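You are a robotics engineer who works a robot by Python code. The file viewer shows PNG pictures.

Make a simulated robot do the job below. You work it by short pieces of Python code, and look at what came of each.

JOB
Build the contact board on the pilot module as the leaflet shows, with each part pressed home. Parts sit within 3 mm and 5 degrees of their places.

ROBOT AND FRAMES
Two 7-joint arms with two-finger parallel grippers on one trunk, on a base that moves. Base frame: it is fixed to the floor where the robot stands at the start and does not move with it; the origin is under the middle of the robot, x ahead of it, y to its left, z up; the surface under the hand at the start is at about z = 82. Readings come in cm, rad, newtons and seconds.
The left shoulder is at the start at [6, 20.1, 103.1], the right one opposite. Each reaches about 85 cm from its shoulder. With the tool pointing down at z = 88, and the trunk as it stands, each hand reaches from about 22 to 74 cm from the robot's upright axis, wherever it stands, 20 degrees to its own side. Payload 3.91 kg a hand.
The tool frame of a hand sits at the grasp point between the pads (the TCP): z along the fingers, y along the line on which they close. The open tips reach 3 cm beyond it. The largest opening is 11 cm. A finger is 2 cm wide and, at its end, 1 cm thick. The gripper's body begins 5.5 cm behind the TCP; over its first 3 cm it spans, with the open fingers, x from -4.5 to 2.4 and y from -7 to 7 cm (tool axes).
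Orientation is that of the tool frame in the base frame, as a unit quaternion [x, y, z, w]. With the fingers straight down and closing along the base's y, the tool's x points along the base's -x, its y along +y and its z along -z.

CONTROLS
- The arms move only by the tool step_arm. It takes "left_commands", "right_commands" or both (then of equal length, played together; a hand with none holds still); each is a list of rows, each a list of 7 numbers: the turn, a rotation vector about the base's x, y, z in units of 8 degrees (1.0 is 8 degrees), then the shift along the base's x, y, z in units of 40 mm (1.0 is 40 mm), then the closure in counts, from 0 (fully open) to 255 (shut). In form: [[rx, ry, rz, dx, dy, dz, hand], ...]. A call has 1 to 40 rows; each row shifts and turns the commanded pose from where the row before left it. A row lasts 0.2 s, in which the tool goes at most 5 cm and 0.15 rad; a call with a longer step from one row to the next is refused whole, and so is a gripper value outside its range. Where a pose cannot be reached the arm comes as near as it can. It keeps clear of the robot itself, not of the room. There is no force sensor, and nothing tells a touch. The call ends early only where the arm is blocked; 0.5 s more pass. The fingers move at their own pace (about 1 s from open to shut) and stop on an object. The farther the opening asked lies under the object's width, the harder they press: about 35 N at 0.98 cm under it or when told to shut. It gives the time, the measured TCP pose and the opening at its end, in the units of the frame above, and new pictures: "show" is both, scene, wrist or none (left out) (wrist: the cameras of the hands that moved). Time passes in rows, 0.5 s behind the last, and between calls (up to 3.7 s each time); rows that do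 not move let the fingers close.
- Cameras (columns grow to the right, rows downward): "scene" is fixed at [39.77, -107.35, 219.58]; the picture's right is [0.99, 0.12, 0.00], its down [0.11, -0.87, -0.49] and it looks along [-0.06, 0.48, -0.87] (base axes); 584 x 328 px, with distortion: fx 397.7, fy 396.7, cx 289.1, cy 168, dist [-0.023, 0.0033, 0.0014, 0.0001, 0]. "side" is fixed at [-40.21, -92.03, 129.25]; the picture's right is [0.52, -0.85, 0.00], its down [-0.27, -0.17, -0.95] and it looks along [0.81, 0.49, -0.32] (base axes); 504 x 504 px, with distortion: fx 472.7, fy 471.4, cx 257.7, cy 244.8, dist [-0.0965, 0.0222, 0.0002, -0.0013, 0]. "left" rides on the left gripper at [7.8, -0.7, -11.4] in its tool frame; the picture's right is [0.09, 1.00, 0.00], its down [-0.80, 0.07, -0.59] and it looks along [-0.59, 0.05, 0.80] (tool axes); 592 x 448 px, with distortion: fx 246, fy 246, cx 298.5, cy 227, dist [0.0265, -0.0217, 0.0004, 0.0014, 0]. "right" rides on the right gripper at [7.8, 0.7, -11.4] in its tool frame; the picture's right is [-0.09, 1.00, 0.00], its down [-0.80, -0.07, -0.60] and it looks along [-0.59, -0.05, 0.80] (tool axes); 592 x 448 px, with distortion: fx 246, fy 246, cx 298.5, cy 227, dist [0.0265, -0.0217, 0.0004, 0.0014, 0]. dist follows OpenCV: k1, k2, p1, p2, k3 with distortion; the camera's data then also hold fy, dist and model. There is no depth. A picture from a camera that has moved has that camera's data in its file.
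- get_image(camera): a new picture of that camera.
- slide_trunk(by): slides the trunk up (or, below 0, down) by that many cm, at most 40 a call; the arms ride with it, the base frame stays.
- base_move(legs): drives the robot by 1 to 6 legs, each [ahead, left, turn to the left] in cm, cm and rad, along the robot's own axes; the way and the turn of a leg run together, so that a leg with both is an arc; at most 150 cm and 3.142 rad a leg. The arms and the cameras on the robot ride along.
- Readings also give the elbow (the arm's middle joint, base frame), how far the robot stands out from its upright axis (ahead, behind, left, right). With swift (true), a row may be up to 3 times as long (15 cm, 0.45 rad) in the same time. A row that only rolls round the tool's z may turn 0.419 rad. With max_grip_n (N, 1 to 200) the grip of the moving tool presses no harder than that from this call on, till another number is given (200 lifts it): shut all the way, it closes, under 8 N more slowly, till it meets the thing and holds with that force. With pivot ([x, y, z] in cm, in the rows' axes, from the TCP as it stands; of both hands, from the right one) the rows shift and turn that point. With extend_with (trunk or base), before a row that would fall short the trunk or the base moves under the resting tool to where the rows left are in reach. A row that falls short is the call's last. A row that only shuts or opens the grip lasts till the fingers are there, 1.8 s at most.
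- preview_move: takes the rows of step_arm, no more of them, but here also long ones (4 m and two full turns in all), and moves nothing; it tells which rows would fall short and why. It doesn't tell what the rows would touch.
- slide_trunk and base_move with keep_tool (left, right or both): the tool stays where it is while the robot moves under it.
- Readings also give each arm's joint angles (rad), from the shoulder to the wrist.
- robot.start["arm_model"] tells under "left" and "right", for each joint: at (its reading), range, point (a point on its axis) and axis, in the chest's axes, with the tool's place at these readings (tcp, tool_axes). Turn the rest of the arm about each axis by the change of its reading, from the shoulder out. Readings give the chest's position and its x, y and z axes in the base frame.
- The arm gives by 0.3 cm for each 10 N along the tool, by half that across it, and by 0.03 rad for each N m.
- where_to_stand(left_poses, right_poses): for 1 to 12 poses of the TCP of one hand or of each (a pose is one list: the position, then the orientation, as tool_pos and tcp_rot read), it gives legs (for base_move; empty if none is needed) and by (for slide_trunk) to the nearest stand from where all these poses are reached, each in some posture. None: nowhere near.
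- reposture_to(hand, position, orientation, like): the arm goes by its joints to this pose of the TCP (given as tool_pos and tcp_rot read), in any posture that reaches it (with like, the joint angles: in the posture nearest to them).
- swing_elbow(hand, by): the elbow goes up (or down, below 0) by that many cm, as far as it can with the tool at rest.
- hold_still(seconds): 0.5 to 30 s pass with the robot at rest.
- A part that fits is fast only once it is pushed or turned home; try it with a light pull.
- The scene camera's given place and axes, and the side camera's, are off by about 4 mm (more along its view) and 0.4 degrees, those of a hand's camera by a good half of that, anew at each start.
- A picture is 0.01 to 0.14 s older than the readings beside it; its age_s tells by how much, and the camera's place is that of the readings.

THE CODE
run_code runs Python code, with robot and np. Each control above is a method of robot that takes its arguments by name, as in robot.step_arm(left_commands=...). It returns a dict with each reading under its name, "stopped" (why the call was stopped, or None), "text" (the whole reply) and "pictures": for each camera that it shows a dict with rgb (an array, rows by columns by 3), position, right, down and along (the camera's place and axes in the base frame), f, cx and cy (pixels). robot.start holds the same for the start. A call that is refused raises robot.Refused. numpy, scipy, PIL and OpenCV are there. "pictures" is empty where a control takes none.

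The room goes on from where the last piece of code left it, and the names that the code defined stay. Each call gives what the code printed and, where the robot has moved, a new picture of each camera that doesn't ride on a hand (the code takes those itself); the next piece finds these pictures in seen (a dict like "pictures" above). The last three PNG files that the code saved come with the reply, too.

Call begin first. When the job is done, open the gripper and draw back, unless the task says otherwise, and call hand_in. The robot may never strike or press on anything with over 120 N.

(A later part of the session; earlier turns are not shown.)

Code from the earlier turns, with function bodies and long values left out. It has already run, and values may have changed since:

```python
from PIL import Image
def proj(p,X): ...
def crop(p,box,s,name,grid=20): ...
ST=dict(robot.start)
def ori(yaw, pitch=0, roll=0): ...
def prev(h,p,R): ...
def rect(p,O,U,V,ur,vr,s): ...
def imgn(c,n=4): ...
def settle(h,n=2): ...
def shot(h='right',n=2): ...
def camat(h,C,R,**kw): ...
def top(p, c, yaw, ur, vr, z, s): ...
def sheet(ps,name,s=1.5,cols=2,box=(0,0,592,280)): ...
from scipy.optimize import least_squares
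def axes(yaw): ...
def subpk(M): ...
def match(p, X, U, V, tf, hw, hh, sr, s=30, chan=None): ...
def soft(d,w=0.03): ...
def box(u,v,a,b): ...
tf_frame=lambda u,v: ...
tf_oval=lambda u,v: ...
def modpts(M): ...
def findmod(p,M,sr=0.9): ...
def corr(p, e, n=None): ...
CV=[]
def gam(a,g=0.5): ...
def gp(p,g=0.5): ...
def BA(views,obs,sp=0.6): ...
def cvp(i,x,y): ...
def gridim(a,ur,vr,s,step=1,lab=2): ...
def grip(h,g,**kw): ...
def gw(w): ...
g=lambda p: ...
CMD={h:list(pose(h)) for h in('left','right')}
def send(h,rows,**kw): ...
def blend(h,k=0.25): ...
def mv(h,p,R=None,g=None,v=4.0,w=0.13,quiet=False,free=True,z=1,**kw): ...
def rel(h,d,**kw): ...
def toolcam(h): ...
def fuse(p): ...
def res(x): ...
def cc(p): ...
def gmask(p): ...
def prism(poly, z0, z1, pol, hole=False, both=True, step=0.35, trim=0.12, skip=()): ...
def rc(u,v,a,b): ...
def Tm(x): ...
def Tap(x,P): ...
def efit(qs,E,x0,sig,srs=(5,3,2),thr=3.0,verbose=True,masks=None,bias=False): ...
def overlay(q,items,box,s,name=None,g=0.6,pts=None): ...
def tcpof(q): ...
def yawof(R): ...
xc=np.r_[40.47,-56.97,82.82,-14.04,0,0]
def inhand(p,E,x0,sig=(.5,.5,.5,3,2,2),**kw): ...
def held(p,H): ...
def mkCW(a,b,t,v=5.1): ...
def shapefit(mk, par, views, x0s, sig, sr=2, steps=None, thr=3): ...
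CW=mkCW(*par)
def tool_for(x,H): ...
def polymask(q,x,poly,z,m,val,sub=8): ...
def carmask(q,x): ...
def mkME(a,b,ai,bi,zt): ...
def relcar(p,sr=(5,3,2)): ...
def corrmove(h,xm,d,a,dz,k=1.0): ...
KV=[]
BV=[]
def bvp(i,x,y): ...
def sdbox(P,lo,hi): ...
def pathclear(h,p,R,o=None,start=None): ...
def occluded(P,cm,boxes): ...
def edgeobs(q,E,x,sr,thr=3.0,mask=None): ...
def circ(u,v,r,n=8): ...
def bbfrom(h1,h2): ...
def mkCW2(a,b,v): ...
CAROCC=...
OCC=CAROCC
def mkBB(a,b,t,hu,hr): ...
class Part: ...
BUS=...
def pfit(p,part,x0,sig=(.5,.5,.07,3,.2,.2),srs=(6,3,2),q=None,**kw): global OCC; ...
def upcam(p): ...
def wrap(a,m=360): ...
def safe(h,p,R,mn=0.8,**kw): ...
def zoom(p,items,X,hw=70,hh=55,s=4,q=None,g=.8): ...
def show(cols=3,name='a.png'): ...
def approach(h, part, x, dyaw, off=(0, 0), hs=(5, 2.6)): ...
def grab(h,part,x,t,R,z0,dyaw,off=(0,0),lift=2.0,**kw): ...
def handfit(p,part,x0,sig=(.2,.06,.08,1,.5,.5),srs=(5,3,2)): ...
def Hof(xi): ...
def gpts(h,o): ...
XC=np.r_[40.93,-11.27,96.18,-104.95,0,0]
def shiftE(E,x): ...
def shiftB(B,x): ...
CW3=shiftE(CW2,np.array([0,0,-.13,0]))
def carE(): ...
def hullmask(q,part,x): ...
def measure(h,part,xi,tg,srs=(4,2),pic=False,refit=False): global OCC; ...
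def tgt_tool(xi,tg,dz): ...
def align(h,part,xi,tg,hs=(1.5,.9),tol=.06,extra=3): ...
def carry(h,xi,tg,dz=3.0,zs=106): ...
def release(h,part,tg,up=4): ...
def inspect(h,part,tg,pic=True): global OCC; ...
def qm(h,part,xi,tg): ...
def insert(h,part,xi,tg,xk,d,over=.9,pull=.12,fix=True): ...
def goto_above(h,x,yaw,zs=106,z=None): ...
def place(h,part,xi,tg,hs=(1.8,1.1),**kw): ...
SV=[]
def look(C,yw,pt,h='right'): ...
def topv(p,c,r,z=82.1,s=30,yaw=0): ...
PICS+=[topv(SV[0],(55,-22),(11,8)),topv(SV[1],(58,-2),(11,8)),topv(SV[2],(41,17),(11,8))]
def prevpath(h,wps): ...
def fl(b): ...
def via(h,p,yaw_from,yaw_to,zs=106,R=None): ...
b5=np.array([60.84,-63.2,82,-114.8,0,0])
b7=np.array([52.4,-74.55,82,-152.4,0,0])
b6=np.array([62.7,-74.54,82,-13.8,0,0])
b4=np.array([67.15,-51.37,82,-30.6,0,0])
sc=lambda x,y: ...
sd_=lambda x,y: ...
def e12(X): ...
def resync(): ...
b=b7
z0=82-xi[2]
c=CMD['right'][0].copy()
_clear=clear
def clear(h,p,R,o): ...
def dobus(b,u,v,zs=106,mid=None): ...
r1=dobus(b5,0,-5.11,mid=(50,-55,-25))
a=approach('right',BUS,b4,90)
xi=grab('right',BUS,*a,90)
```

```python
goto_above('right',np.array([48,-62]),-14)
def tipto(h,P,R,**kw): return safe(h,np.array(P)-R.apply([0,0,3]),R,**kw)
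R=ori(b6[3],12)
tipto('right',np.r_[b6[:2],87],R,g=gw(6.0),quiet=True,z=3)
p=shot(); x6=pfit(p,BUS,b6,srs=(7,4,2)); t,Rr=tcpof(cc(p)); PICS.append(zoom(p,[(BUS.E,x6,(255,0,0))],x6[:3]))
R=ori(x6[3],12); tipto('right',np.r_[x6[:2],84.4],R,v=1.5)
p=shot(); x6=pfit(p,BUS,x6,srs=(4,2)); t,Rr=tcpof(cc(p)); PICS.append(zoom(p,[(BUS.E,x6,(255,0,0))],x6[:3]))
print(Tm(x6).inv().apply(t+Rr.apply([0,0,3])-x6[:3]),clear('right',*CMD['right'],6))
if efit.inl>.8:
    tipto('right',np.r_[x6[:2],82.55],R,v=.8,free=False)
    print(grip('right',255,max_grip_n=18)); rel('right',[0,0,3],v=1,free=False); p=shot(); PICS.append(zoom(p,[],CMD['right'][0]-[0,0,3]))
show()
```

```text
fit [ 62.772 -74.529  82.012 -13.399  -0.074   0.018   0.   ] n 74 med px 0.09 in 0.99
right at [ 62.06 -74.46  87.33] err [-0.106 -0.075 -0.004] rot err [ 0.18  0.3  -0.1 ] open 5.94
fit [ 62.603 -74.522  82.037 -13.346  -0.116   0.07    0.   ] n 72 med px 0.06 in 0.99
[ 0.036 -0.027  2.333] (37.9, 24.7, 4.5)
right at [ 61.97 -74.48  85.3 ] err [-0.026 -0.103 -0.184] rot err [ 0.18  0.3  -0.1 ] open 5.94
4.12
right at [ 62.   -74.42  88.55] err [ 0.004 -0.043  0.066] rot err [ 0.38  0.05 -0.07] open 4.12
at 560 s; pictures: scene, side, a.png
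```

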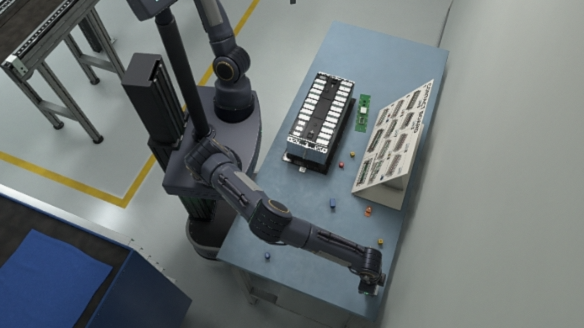

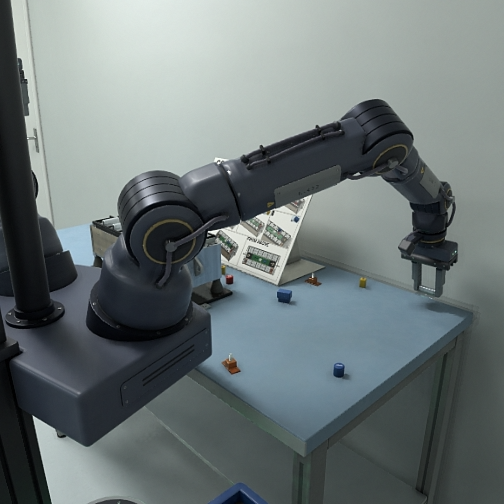

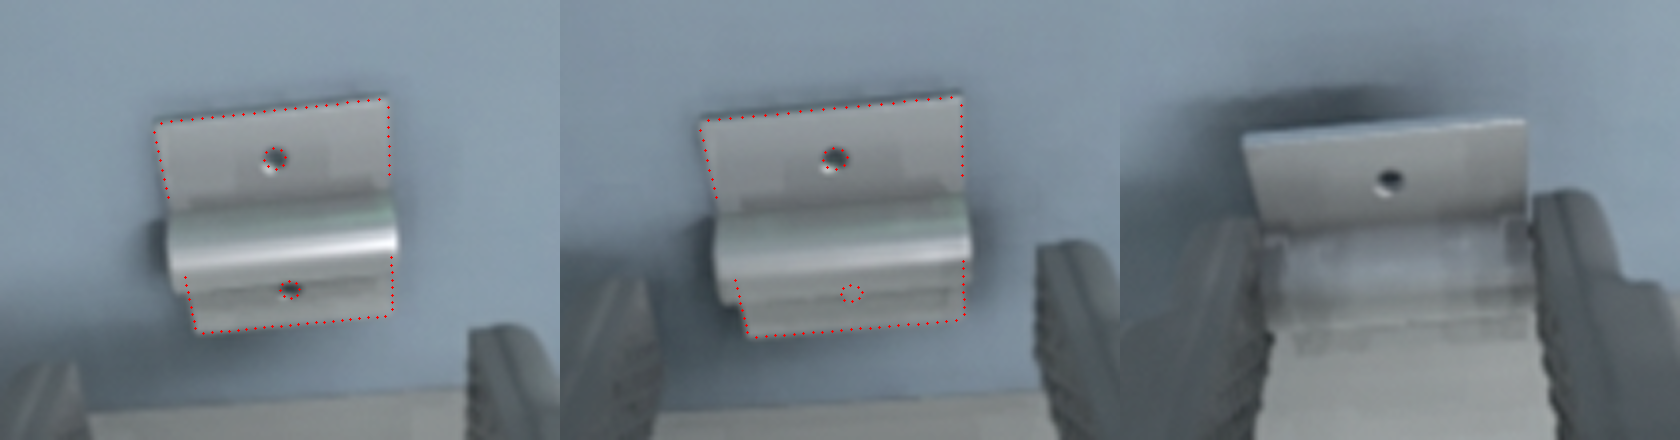

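```python
R=ori(35,12)
tipto('right',[46,-62,86],R,v=2.5,free=False,quiet=True)
p=shot(); xs_=pfit(p,BUS,[46,-62,85.45,35,0,0],sig=(.5,.3,.5,2,3,15),srs=(8,5,2)); PICS.append(zoom(p,[(BUS.E,xs_,(255,0,0))],xs_[:3]))
tipto('right',[46,-62,82.55],R,v=.6,free=False)
p=shot(); PICS.append(zoom(p,[],[46,-62,82]))
grip('right',gw(6),max_grip_n=200); rel('right',[0,0,6],v=1.5,quiet=True)
p=shot(); x6=pfit(p,BUS,[46,-62,82,35,0,0],srs=(8,5,2)); PICS.append(zoom(p,[(BUS.E,x6,(255,0,0))],x6[:3])); show()
```

```text
fit [ 46.038 -62.072  85.95   34.806   4.921  -4.775   0.   ] n 42 med px 0.37 in 0.74
right at [ 45.61 -62.35  85.53] err [0.121 0.008 0.046] rot err [ 0.3   0.06 -0.1 ] open 4.12
fit [ 46.148 -61.842  82.01   34.909  -0.013   0.132   0.   ] n 74 med px 0.10 in 1.00
at 568 s; pictures: scene, side, a.png
```

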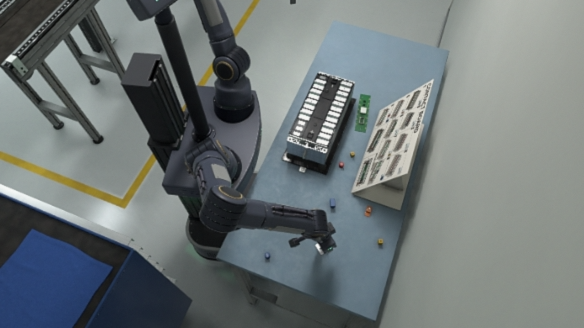

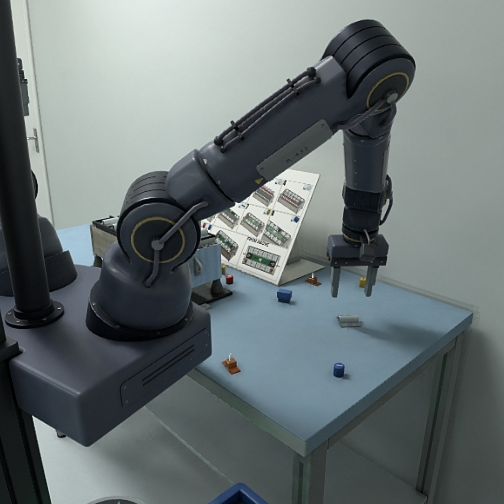

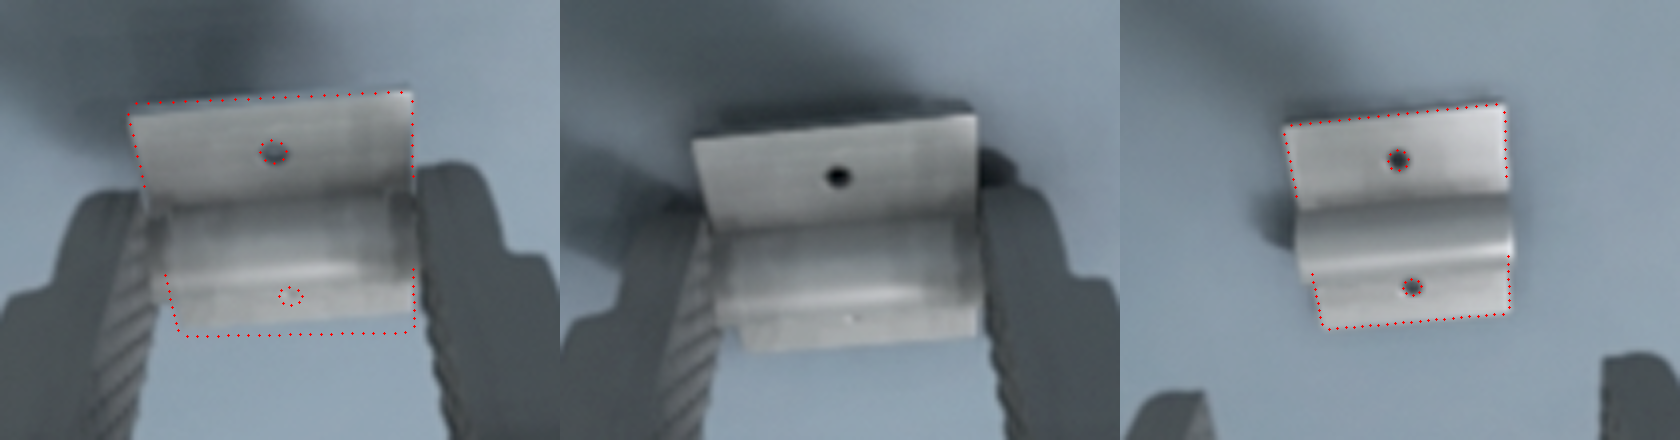

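```python
x6[2]=82; x6[4:]=0
r1=dobus(fl(x6),10.8,-5.11,zs=96); PICS[:]=[r1]; show()
SV.clear(); safe('right',[42,-35,108],ori(-15),quiet=True,g=0); safe('right',[50,-54,100],ori(-15),quiet=True)
look([52,-52,101],-15,0); look([58,-58,101],45,0); look([45,-48,101],-5,0); look([46,-52,101],50,0)
sheet(SV,'b.png',1.6,2)
```

```text
fit [  45.945  -61.984   81.958 -145.057    0.097   -0.001    0.   ] n 77 med px 0.20 in 0.94
   tcp in part [-0.178  0.131  8.535] dyaw -0.06
fit [  45.994  -61.904   82.055 -144.989    0.015    0.007    0.   ] n 55 med px 0.25 in 0.91
   tcp in part [ 0.109 -0.111  5.956] dyaw -0.12
   at [ 46.   -61.84  85.23] cmd [ 46.084 -61.914  85.3  ]
   grip 1.07
   open 1.07
fit [  0.078  -0.011  -3.278 -89.8     0.032   0.05    0.   ] n 37 med px 0.25 in 0.86
   in hand [  0.039  -0.021  -3.176 -89.889  -0.114  -0.144] n 40 inl 0.90
   off [-0.086 -0.206  2.936] ang [0.15 0.01 0.17] | carrier [ 0.101  0.075 -0.033  0.085] n 238 med 0.18 inl 0.91 cmdz 102.42 z 102.31
   off [ 0.1   -0.088  1.744] ang [ 0.15 -0.04 -0.  ] | carrier [0.09  0.009 0.01  0.097] n 217 med 0.20 inl 0.92 cmdz 101.28 z 101.16
   off [0.066 0.03  1.074] ang [-0.38 -0.04  0.08] | carrier [0.117 0.031 0.049 0.124] n 207 med 0.23 inl 0.88 cmdz 100.64 z 100.51
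   off [-0.079  0.016  1.113] ang [ 0.16 -0.11 -0.05] | carrier [-0.039  0.008  0.064  0.093] n 203 med 0.20 inl 0.90 cmdz 100.66 z 100.68
   off [0.017 0.074 1.142] ang [ 0.17 -0.07 -0.05] | carrier [0.127 0.129 0.084 0.008] n 204 med 0.23 inl 0.90 cmdz 100.65 z 100.63
   off [ 0.062 -0.023  1.082] ang [-0.39 -0.17 -0.01] | carrier [0.123 0.052 0.031 0.081] n 206 med 0.22 inl 0.89 cmdz 100.61 z 100.53
cmdz 98.62 off [ 0.019  0.004 -0.088] ang [-0.45 -0.08  0.26]
cmdz 99.56 off [ 0.019  0.013 -0.096] ang [-0.4  -0.09  0.15]
   off [ 0.018  0.004 -0.088] ang [-0.47 -0.13  0.12] | carrier [0.089 0.095 0.038 0.225] n 194 med 0.20 inl 0.89 cmdz 99.34 z 99.47
   placed off [ 0.018 -0.005  0.046] yaw -0.26 n 62 inl 1.00
at 614 s; pictures: scene, side, a.png, b.png
```

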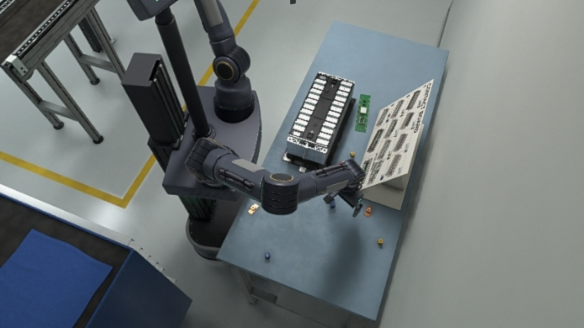

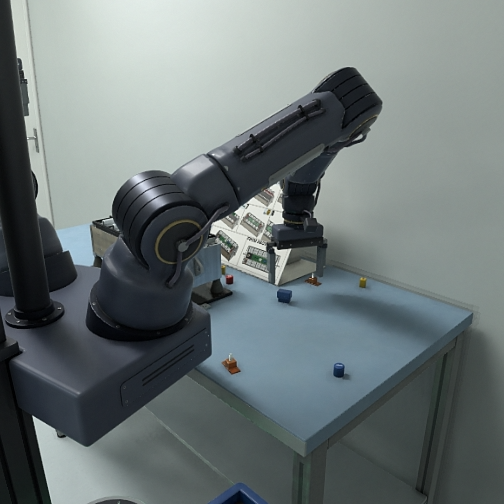

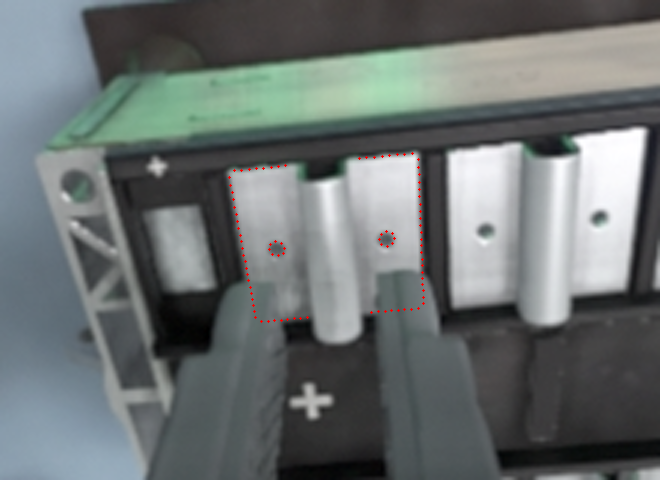

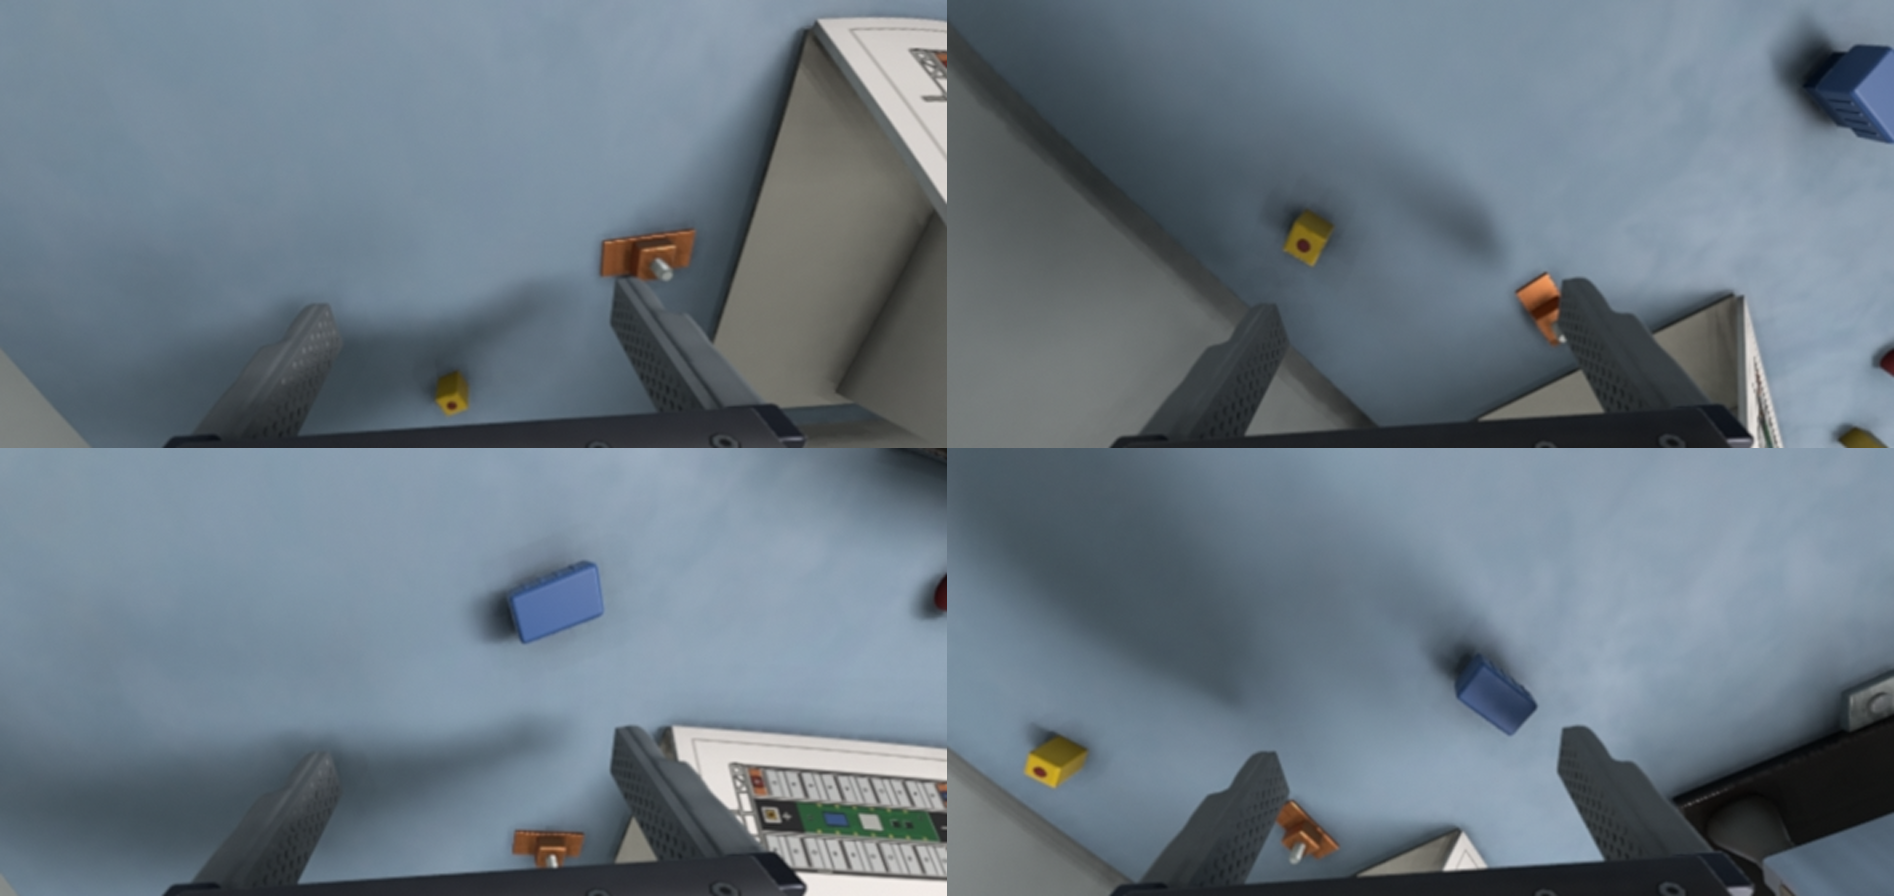

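```python
def zc(p,c,hw=40,hh=32,s=7,g=.75):
    x0=int(np.clip(c[0]-hw,0,592-2*hw));y0=int(np.clip(c[1]-hh,0,448-2*hh)); crop(gp(p,g),(x0,y0,x0+2*hw,y0+2*hh),s,'tmp_.jpg',10); return np.array(Image.open('tmp_.jpg'))
TV=[SV[0],SV[1],SV[2],SV[3]]
PICS[:]=[zc(p,proj(cc(p),np.array([61.7,-46.3,83.]))) for p in (SV[0],SV[3])]+[zc(CV[3],proj(cc(CV[3]),np.array([19,-50.2,83.])))]
PICS+=[zc(p,proj(cc(p),np.array([66,-57.7,83.]))) for p in (SV[0],SV[1],SV[3])]
PICS+=[zc(p,proj(cc(p),np.array([48.2,-45,83.5]))) for p in (SV[1],SV[2],SV[3])]
show(3)
```

```text
at 614 s; pictures: a.png
```

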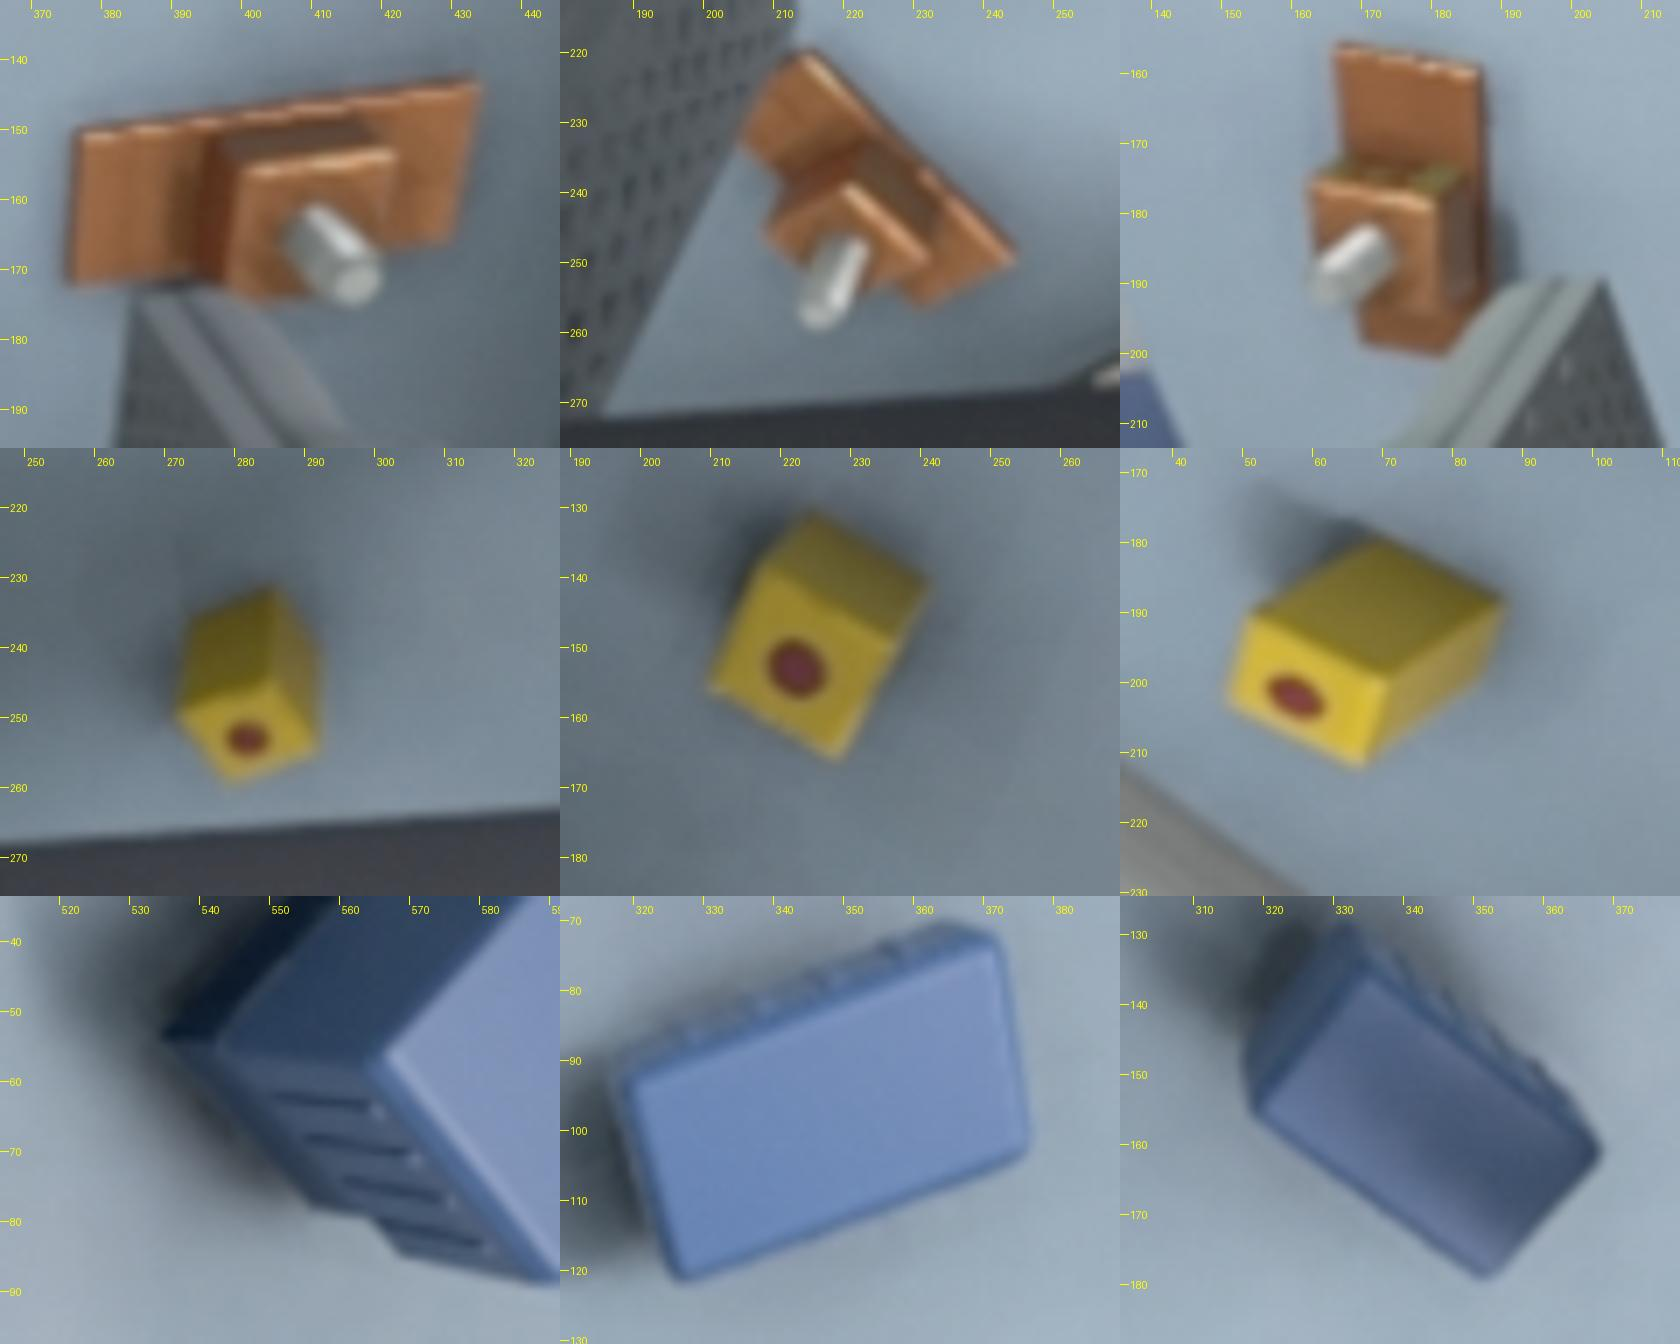

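```python
def px(i,x0,y0,X,Y): return (i,np.array([x0+X/7-.5,y0+Y/7-.5]))
A=lambda X,Y:px(0,366,132,X,Y); B=lambda X,Y:px(3,180,213,X,Y)
C0=lambda X,Y:px(0,247,212,X,Y); C1=lambda X,Y:px(1,189,122,X,Y); C3=lambda X,Y:px(3,33,167,X,Y)
P2=lambda X,Y:px(2,310,67,X,Y); P3=lambda X,Y:px(3,300,125,X,Y)
ob={'nl':[A(78,127),B(245,48)],'nr':[A(482,80),B(458,257)],'fr':[A(453,241),B(364,308)],'fl':[A(66,286),B(180,135)],'stud':[A(357,280),B(258,315)],'bl':[A(244,168),B(286,185)],'br':[A(394,152),B(369,262)],
'dot':[C0(248,292),C1(237,221),C3(175,250)],'s1':[C0(176,266),C1(203,119),C3(128,167)],'s2':[C0(272,233),C1(334,196),C3(266,231)],'s3':[C0(320,302),C1(277,312),C3(244,320)],'s4':[C0(230,338),C1(148,241),C3(106,256)],'sb1':[C0(190,170),C1(252,61),C3(262,86)],'sb2':[C0(277,137),C1(372,132),C3(386,154)],
'p1':[P2(68,183),P3(243,62)],'p2':[P2(438,43),P3(484,255)],'p3':[P2(472,255),P3(368,385)],'p4':[P2(118,388),P3(133,215)]}
Q,TVq=BA(TV,ob)
for k,X in Q.items(): print(k,X)
n=np.linalg.norm
print('term',n(Q['nl']-Q['nr']),n(Q['nl']-Q['fl']),n(Q['nr']-Q['fr']),n(Q['bl']-Q['br']),'sens',n(Q['s1']-Q['s2']),n(Q['s2']-Q['s3']),'plug',n(Q['p1']-Q['p2']),n(Q['p2']-Q['p3']))
def wire(lo,hi,step=.17,trim=.14,parts='tbv',pol=0):
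    E=[];lo=np.array(lo,float);hi=np.array(hi,float);c=(lo+hi)/2
    for ax in range(3):
        o=[k for k in range(3) if k!=ax]
        for s0 in(lo,hi):
            for s1 in(lo,hi):
                P=np.zeros(3);P[o[0]]=s0[o[0]];P[o[1]]=s1[o[1]]
                kind='v' if ax==2 else('t' if s1 is hi else 'b')
                if kind not in parts: continue
                t=np.eye(3)[ax]; nn=np.zeros(3); nn[o[0]]=1 if s0 is hi else -1; nn[o[1]]=(1 if s1 is hi else -1)*(1 if ax==2 else 0.001)
                L=hi[ax]-lo[ax]
                for s in np.linspace(lo[ax]+trim,hi[ax]-trim,max(2,int(round(L/step/2+.01)*2))):
                    P[ax]=s; E.append(list(P)+list(t)+list(nn)+[pol,P[2]])
    return E
def shr(lo,hi,e=.03): return (np.array(lo)+e,np.array(hi)-e)
```

```text
rms 0.7454138971980938
nl [ 59.916 -48.199  82.584]
nr [ 60.98  -44.048  82.394]
fr [ 62.816 -44.374  82.284]
fl [ 61.911 -48.269  82.321]
stud [ 61.307 -46.329  85.055]
bl [ 60.392 -46.904  83.807]
br [ 60.826 -45.398  83.661]
dot [ 65.632 -58.07   84.409]
s1 [ 65.032 -58.805  84.269]
s2 [ 64.92  -57.48   84.206]
s3 [ 66.275 -57.298  84.239]
s4 [ 66.403 -58.644  84.307]
sb1 [ 65.061 -58.817  82.249]
sb2 [ 64.883 -57.462  82.307]
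p1 [ 47.315 -46.946  84.642]
p2 [ 46.84  -43.957  84.796]
p3 [ 48.447 -43.662  84.766]
p4 [ 48.897 -46.73   85.025]
term 4.289588342981487 2.0135692589647545 1.8673638108653474 1.574493453489179 sens 1.3313473600362657 1.367176126957706 plug 3.029858079863194 1.6338747844644264
at 614 s; pictures: none, as the robot has not moved
```

```python
def shapefit(mk,par,views,x0s,sig,sr=2,thr=3,occf=None,psig=.3):
    global OCC
    par=np.array(par,float); n=len(par); xs=[np.array(x,float) for x in x0s]; sig=np.array(sig,float)
    for it in range(4):
        if occf: OCC=occf(*par)
        E0=np.array(mk(*par),float); dE=[]
        for k in range(n):
            d=par.copy(); d[k]+=1e-5; dE.append(np.nan_to_num((np.array(mk(*d),float)-E0)/1e-5))
        O=[]
        for q,x in zip(views,xs):
            P,a,nn=edgeobs(q,E0,x,sr+(1 if it==0 else 0),thr)
            idx=np.array([np.argmin(np.abs(E0[:,:2]-w[:2]).sum(1)+np.minimum(abs(E0[:,2]-w[2]),np.nan_to_num(abs(E0[:,10]-w[2]),nan=9))) for w in P],int); low=abs(P[:,2]-E0[idx,2])>1e-9
            O.append((P,a,nn,[np.c_[D[idx,:2],np.where(low,D[idx,10],D[idx,2])] for D in dE]))
        def f(y):
            r=[];pr=[]
            for i,(q,(P,a,nn,D)) in enumerate(zip(views,O)):
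                x=y[n+6*i:n+6*i+6]; pr.append((x-x0s[i])/sig)
                if len(P)==0: continue
                PP=P+sum(D[k]*y[k] for k in range(n))
                e=((proj(q,Tap(x,PP))-a)*nn).sum(1)/.4; r.append(np.sign(e)*np.sqrt(np.log1p(e*e)))
            return np.concatenate(r+pr+[y[:n]/psig])
        s=least_squares(f,np.r_[np.zeros(n),np.concatenate(xs)]); par=par+s.x[:n]; xs=list(s.x[n:].reshape(-1,6))
    print('par',par,'rms',np.sqrt(np.mean(s.fun**2))); print(np.array(xs)); return par,xs
def wireN(lo,hi,ns,parts='tbv',trim=.15):
    E=[];lo=np.array(lo,float);hi=np.array(hi,float)
    for ax in range(3):
        o=[k for k in range(3) if k!=ax]
        for s0 in(lo,hi):
            for s1 in(lo,hi):
                P=np.zeros(3);P[o[0]]=s0[o[0]];P[o[1]]=s1[o[1]]
                if ('v' if ax==2 else('t' if s1 is hi else 'b')) not in parts: continue
                nn=np.zeros(3); nn[o[0]]=1 if s0 is hi else -1; nn[o[1]]=(1 if s1 is hi else -1)*(1 if ax==2 else .001)
                for s in np.linspace(lo[ax]+trim,hi[ax]-trim,ns[ax]):
                    P[ax]=s; E.append(list(P)+list(np.eye(3)[ax])+list(nn)+[0,P[2]])
    return E
def circN(u,v,r,z,n=12,pol=0):
    return [[u+r*np.cos(a),v+r*np.sin(a),z,-np.sin(a),np.cos(a),0,np.cos(a),np.sin(a),0,pol,z] for a in np.arange(n)*2*np.pi/n]
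def prismN(a,b,z0,z1,na,nb,trim=.15):
    E=[]
    for s in(-1,1):
        for x in np.linspace(-a+trim,a-trim,na): E.append([x,s*b,z1,1,0,0,0,s,0,0,z0])
        for y in np.linspace(-b+trim,b-trim,nb): E.append([s*a,y,z1,0,1,0,s,0,0,0,z0])
    return E
mkT=lambda a,b,t,c,d,h,s: prismN(a,b,0,t,9,20)+wireN((-c,-d,t),(c,d,h),(7,7,4),'tv')+circN(0,0,.28,s,8)
ocT=lambda a,b,t,c,d,h,s: [shr((-c,-d,t-.03),(c,d,h)),((-.33,-.33,h),(.33,.33,s-.05))]
mkS=lambda a,h,r: wireN((-a,-a,0),(a,a,h),(7,7,8))+circN(0,0,r,h)
ocS=lambda a,h,r: [shr((-a,-a,0),(a,a,h))]
def multi(mk,oc,par,vs,x0,**kw):
    global OCC; OCC=oc(*par); qs=[cc(p) for p in vs]
    x0s=[efit([q],mk(*par),x,[.4,.4,.03,4,.1,.1],srs=(6,4,2),verbose=False) for q,x in zip(qs,x0)]
    x0s=[np.r_[x[:2],82,x[3],0,0] for x in x0s]
    par,xs=shapefit(mk,par,qs,x0s,[.15,.15,.05,1,.1,.1],occf=oc)
    for q,x in list(zip(qs,xs))[:3]: PICS.append(zoom(None,[(mk(*par),x,(255,255,0))],x[:3]+[0,0,1],hw=40,hh=32,s=6,q=q))
    return par,xs
t2=np.array([61.5,-46.25,82,-13,0,0]); t1=np.array([18.9,-50.1,82,-28,0,0]); y2=np.array([65.75,-58.0,82,6,0,0])
Tpar,xs=multi(mkT,ocT,[.92,2.12,.25,.8,.8,1.45,2.8],[SV[0],SV[3],CV[3],CV[2],BV[1],SV[1]],[t2,t2,t1,t1,t1,t2]); t2=np.mean([xs[0],xs[1],xs[5]],0); t1=np.mean(xs[2:5],0)
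Spar,xs=multi(mkS,ocS,[.68,2.0,.3],[SV[0],SV[1],SV[3],CV[4]],[y2]*4); y2=np.mean(xs,0)
show()
```

```text
par [0.88  2.109 0.256 0.772 0.785 1.426 2.702] rms 0.6942956371064977
[[ 61.539 -46.222  82.027 -14.41   -0.004  -0.024]
 [ 61.528 -46.249  81.997 -13.472  -0.017  -0.021]
 [ 18.79  -50.202  82.004 -30.322  -0.004  -0.007]
 [ 18.651 -50.122  81.984 -29.987   0.022   0.005]
 [ 18.843 -50.297  81.991 -30.074  -0.012  -0.   ]
 [ 61.445 -46.217  81.984 -13.241  -0.009   0.008]]
par [0.688 2.038 0.254] rms 0.6814391682265933
[[ 65.876 -58.139  82.      6.986  -0.009   0.017]
 [ 65.7   -58.099  82.023   7.937  -0.027   0.01 ]
 [ 65.891 -58.152  81.984   6.538  -0.038  -0.006]
 [ 65.939 -58.096  81.996   7.273  -0.015  -0.014]]
at 614 s; pictures: a.png
```

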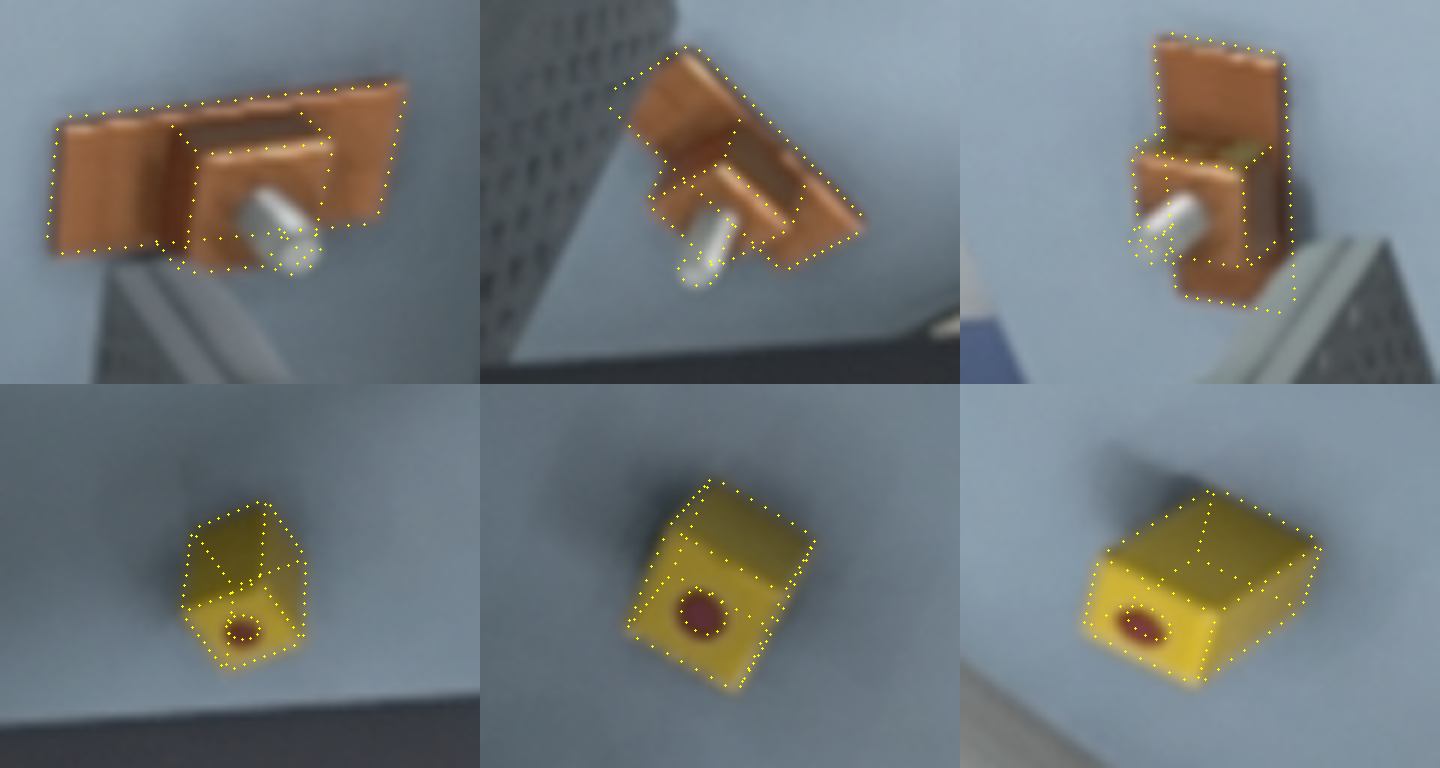

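```python
Tp=[.89,2.11,.25,.78,.785,1.43,2.72]
TERM=Part(mkT(*Tp),ocT(*Tp),[((-.95,-2.17,0),(.95,2.17,.3)),((-.82,-.82,0),(.82,.82,1.5)),((-.33,-.33,0),(.33,.33,2.85))],3.6,3.0,2.4)
Sp=[.69,2.05,.27]
SENS=Part(mkS(*Sp),ocS(*Sp),[((-.72,-.72,0),(.72,.72,2.1))],4.0,2.8,2.3)
t2[2]=82;t2[4:]=0; t1[2]=82;t1[4:]=0; y2[2]=82;y2[4:]=0
R=ori(t2[3]+90,22)
print([clear('right',np.r_[t2[:2],z]-R.apply([0,0,3]),R,3) for z in(82.7,85,88,92)])
safe('right',[50,-54,96],ori(60),quiet=True)
tipto('right',np.r_[t2[:2]+[0,-2],88],R,g=gw(3),quiet=True,z=3)
tipto('right',np.r_[t2[:2],85.5],R,v=1.5,quiet=True)
p=shot(); x=pfit(p,TERM,t2,srs=(6,4,2)); t,Rr=tcpof(cc(p)); PICS.append(zoom(p,[(TERM.E,x,(255,255,0))],x[:3]))
print(Tm(x).inv().apply(t+Rr.apply([0,0,3])-x[:3]),clear('right',*CMD['right'],3),ST['right_elbow']); show()
```

```text
[(18.0, 3.4, 8.6), (18.0, 3.4, 8.6), (18.0, 3.4, 8.6), (18.6, 3.4, 8.6)]
fit [ 61.567 -46.22   81.962 -13.316  -0.069  -0.079  -0.   ] n 89 med px 0.25 in 0.70
[-0.02  -0.033  3.549] (18.0, 3.4, 8.6) [32.87, -67.73, 117.69]
at 618 s; pictures: scene, side, a.png
```

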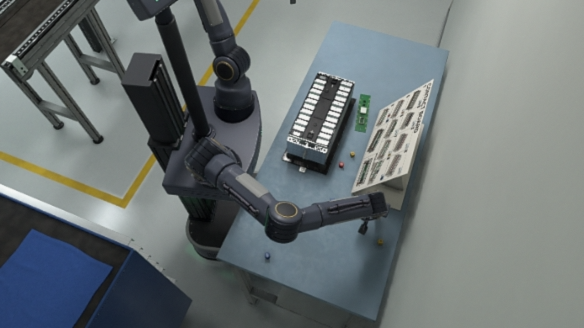

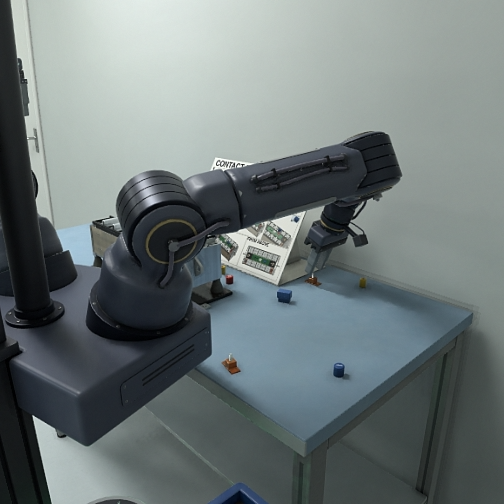

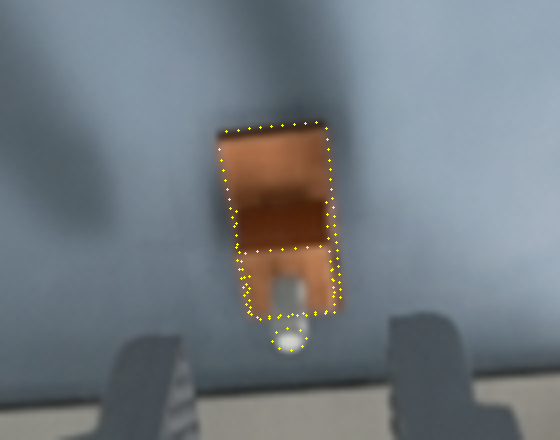

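```python
tipto('right',np.r_[Tap(x,[0,.15,0])[:2],82.75],R,v=.8,free=False)
print(grip('right',255)); rel('right',[0,-.5,3],v=1,free=False,quiet=True); p=shot(); PICS.append(zoom(p,[],CMD['right'][0]+R.apply([0,0,3])))
tipto('right',[56,-53,87],R,v=2,free=False,quiet=True)
R2=ori(0,22); tipto('right',[47,-57,86],R2,v=2,free=False,quiet=True); tipto('right',[47,-57,82.72],R2,v=.7,free=False)
grip('right',gw(3)); rel('right',[0,0,6],v=1.5,quiet=True)
t2s=np.array([46.85,-57,82,-90,0,0])
a=approach('right',TERM,t2s,90,hs=(5,3.0)); show()
```

```text
right at [ 61.51 -47.08  85.54] err [0.175 0.086 0.008] rot err [ 0.01  0.02 -0.03] open 3.05
1.49
right at [ 45.82 -56.93  85.64] err [-0.056  0.07   0.138] rot err [-0.47 -0.01  0.03] open 1.49
fit [ 46.854 -57.018  82.042 -89.891  -0.026  -0.022   0.   ] n 101 med px 0.23 in 0.78
   tcp in part [-0.032 -0.174  8.492] dyaw -0.08
fit [ 46.858 -57.042  82.049 -90.122   0.02   -0.032   0.   ] n 103 med px 0.24 in 0.81
   tcp in part [0.035 0.071 6.611] dyaw 0.15
at 634 s; pictures: scene, side, a.png
```

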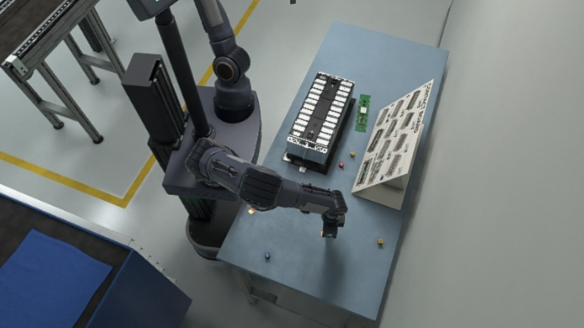

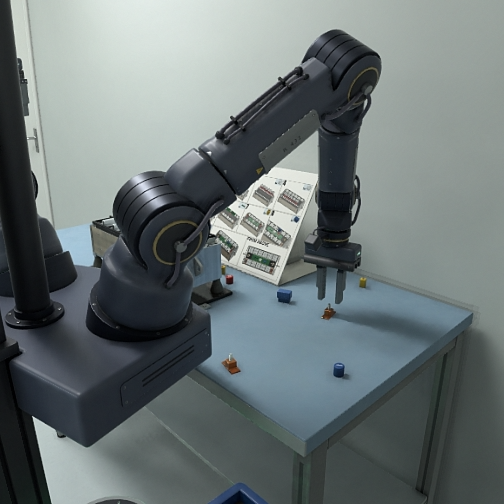

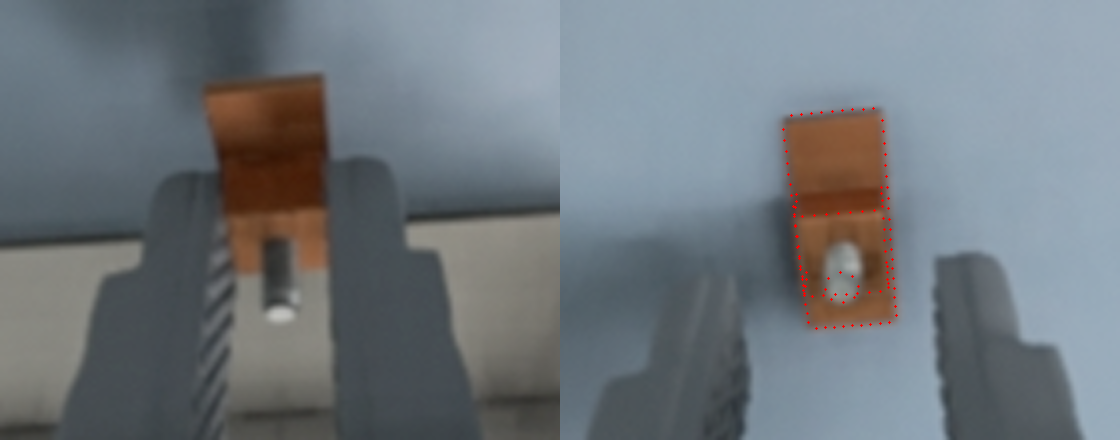

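```python
aT=a
OCC=CAROCC
def cartop(p,c,r,z,s=70,g=.45,x0=None,E=None):
    global OCC; OCC=CAROCC; q=cc(p); xk=efit([q],CW3 if E is None else E,XC if x0 is None else x0,[.2,.2,.15,.3,.15,.15],verbose=False,bias=True)
    R=Tm(xk); a=rect(gp(q,g),Tap(xk,[0,0,z]),R.apply([1,0,0]),R.apply([0,1,0]),(c[0]-r[0],c[0]+r[0]),(c[1]-r[1],c[1]+r[1]),s)
    a=np.clip((a.astype(float)-50)*1.7,0,255).astype('u1')
    return gridim(a,(c[0]-r[0],c[0]+r[0]),(c[1]-r[1],c[1]+r[1]),s,step=.5),R.inv().apply(q['position']-xk[:3])
PICS.clear()
for p,c,z,x0,E in[(KV[3],(14,-3.2),.45,None,None),(KV[2],(-14,-3.2),.45,None,None),(CV[0],(-14,-3.2),.45,xc,CW)]:
    im,cm=cartop(p,c,(3,5),z,s=85,x0=x0,E=E); PICS.append(im); print(cm)
show()
```

```text
[ 9.171 -1.615 20.604]
[-7.264 -1.927 20.579]
[-10.939   0.585  24.975]
at 634 s; pictures: a.png
```

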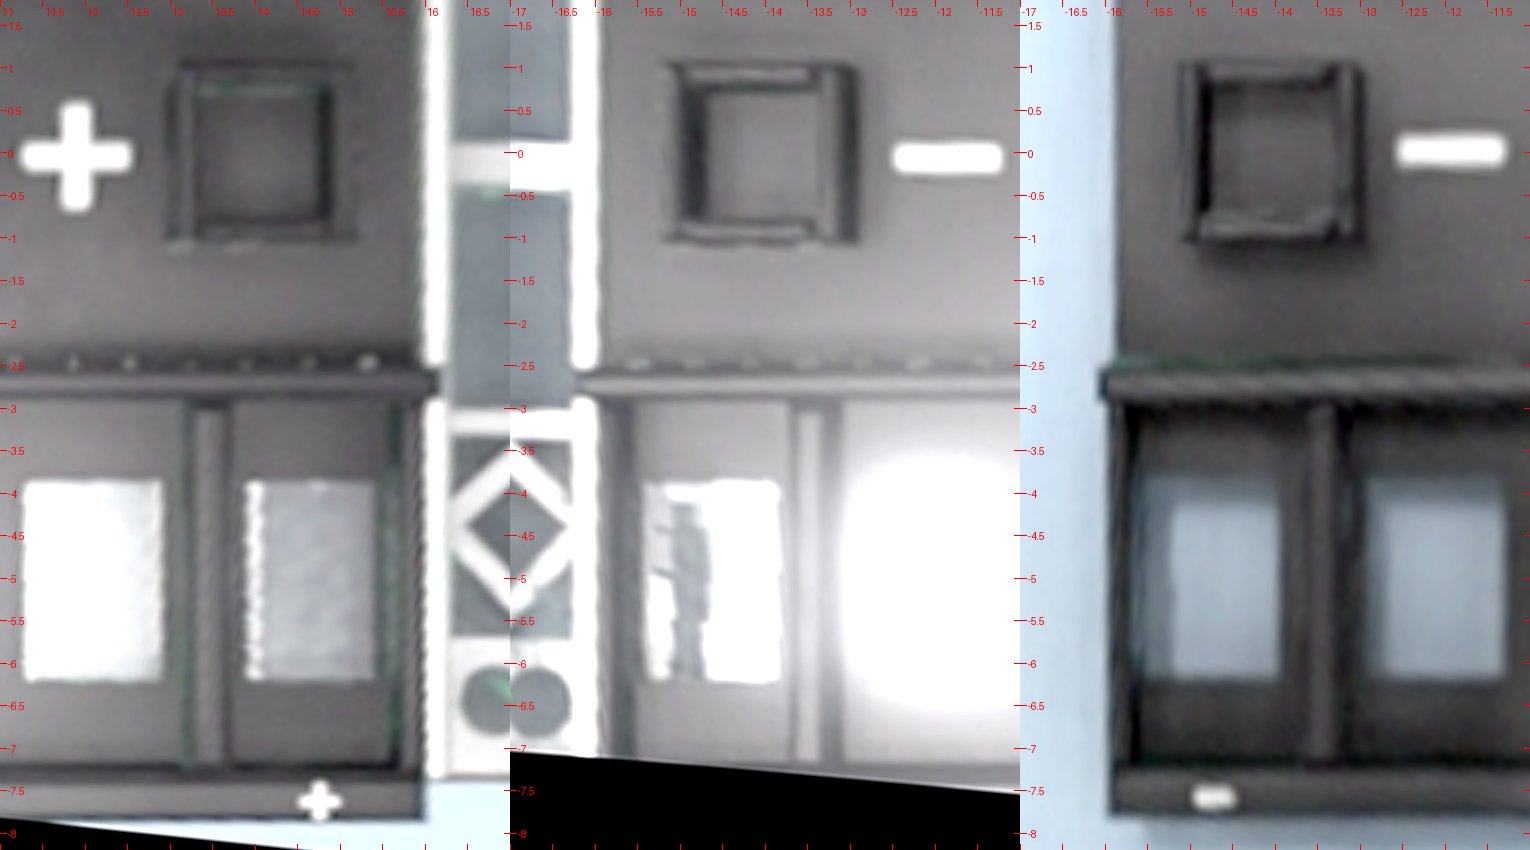

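```python
xi=grab('right',TERM,*aT,90)
tg=np.array([14.73,-5.11,0,0]); carry('right',xi,tg)
xk,d,a=align('right',TERM,xi,tg,hs=(1.8,1.1)); show()
```

```text
at [ 46.87 -56.91  85.62] cmd [ 46.906 -56.994  85.6  ]
   grip 1.5
   open 1.5
fit [  0.063   0.003  -3.645 -89.537  -0.428  -0.2    -0.   ] n 38 med px 0.13 in 0.76
   in hand [  0.13    0.023  -3.625 -89.606  -1.132  -0.32 ] n 36 inl 0.78
   off [ 0.281 -0.077  2.903] ang [ 0.12 -0.31  0.27] | carrier [0.032 0.06  0.165 0.185] n 252 med 0.15 inl 0.98 cmdz 102.84 z 102.92
   off [-0.11   0.113  1.741] ang [-0.14 -0.16 -0.01] | carrier [0.068 0.004 0.118 0.072] n 233 med 0.16 inl 0.98 cmdz 101.74 z 101.75
   off [-0.054  0.025  1.183] ang [-0.13 -0.21 -0.14] | carrier [-0.013  0.002  0.067  0.103] n 224 med 0.16 inl 0.98 cmdz 101.10 z 101.08
at 646 s; pictures: scene, side, a.png
```

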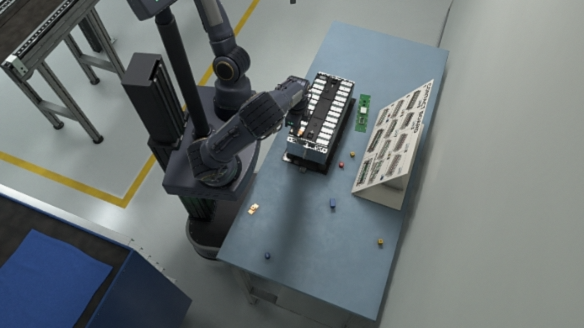

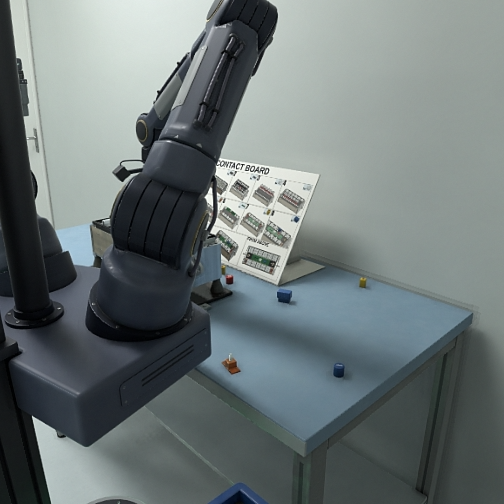

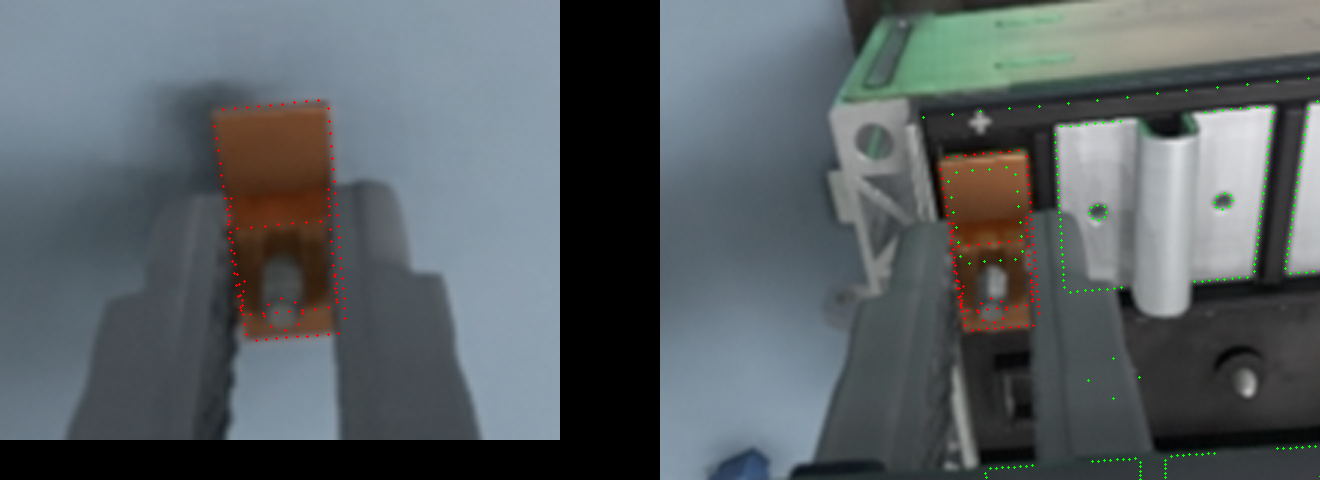

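```python
dp,d1,d2=insert('right',TERM,xi,tg,xk,d,over=.9)
if abs(dp[2])<.14 and np.abs(d1-dp).max()<.04: release('right',TERM,tg,up=4.5); inspect('right',TERM,tg)
show()
```

```text
cmdz 99.01 off [-0.043  0.046 -0.177] ang [-0.12 -0.11 -0.2 ]
cmdz 99.86 off [-0.042  0.05  -0.184] ang [-0.12 -0.1  -0.31]
   off [-0.042  0.052 -0.186] ang [-0.12 -0.11 -0.26] | carrier [0.043 0.023 0.061 0.142] n 187 med 0.20 inl 0.97 cmdz 99.64 z 99.68
at 653 s; pictures: scene, side, a.png
```

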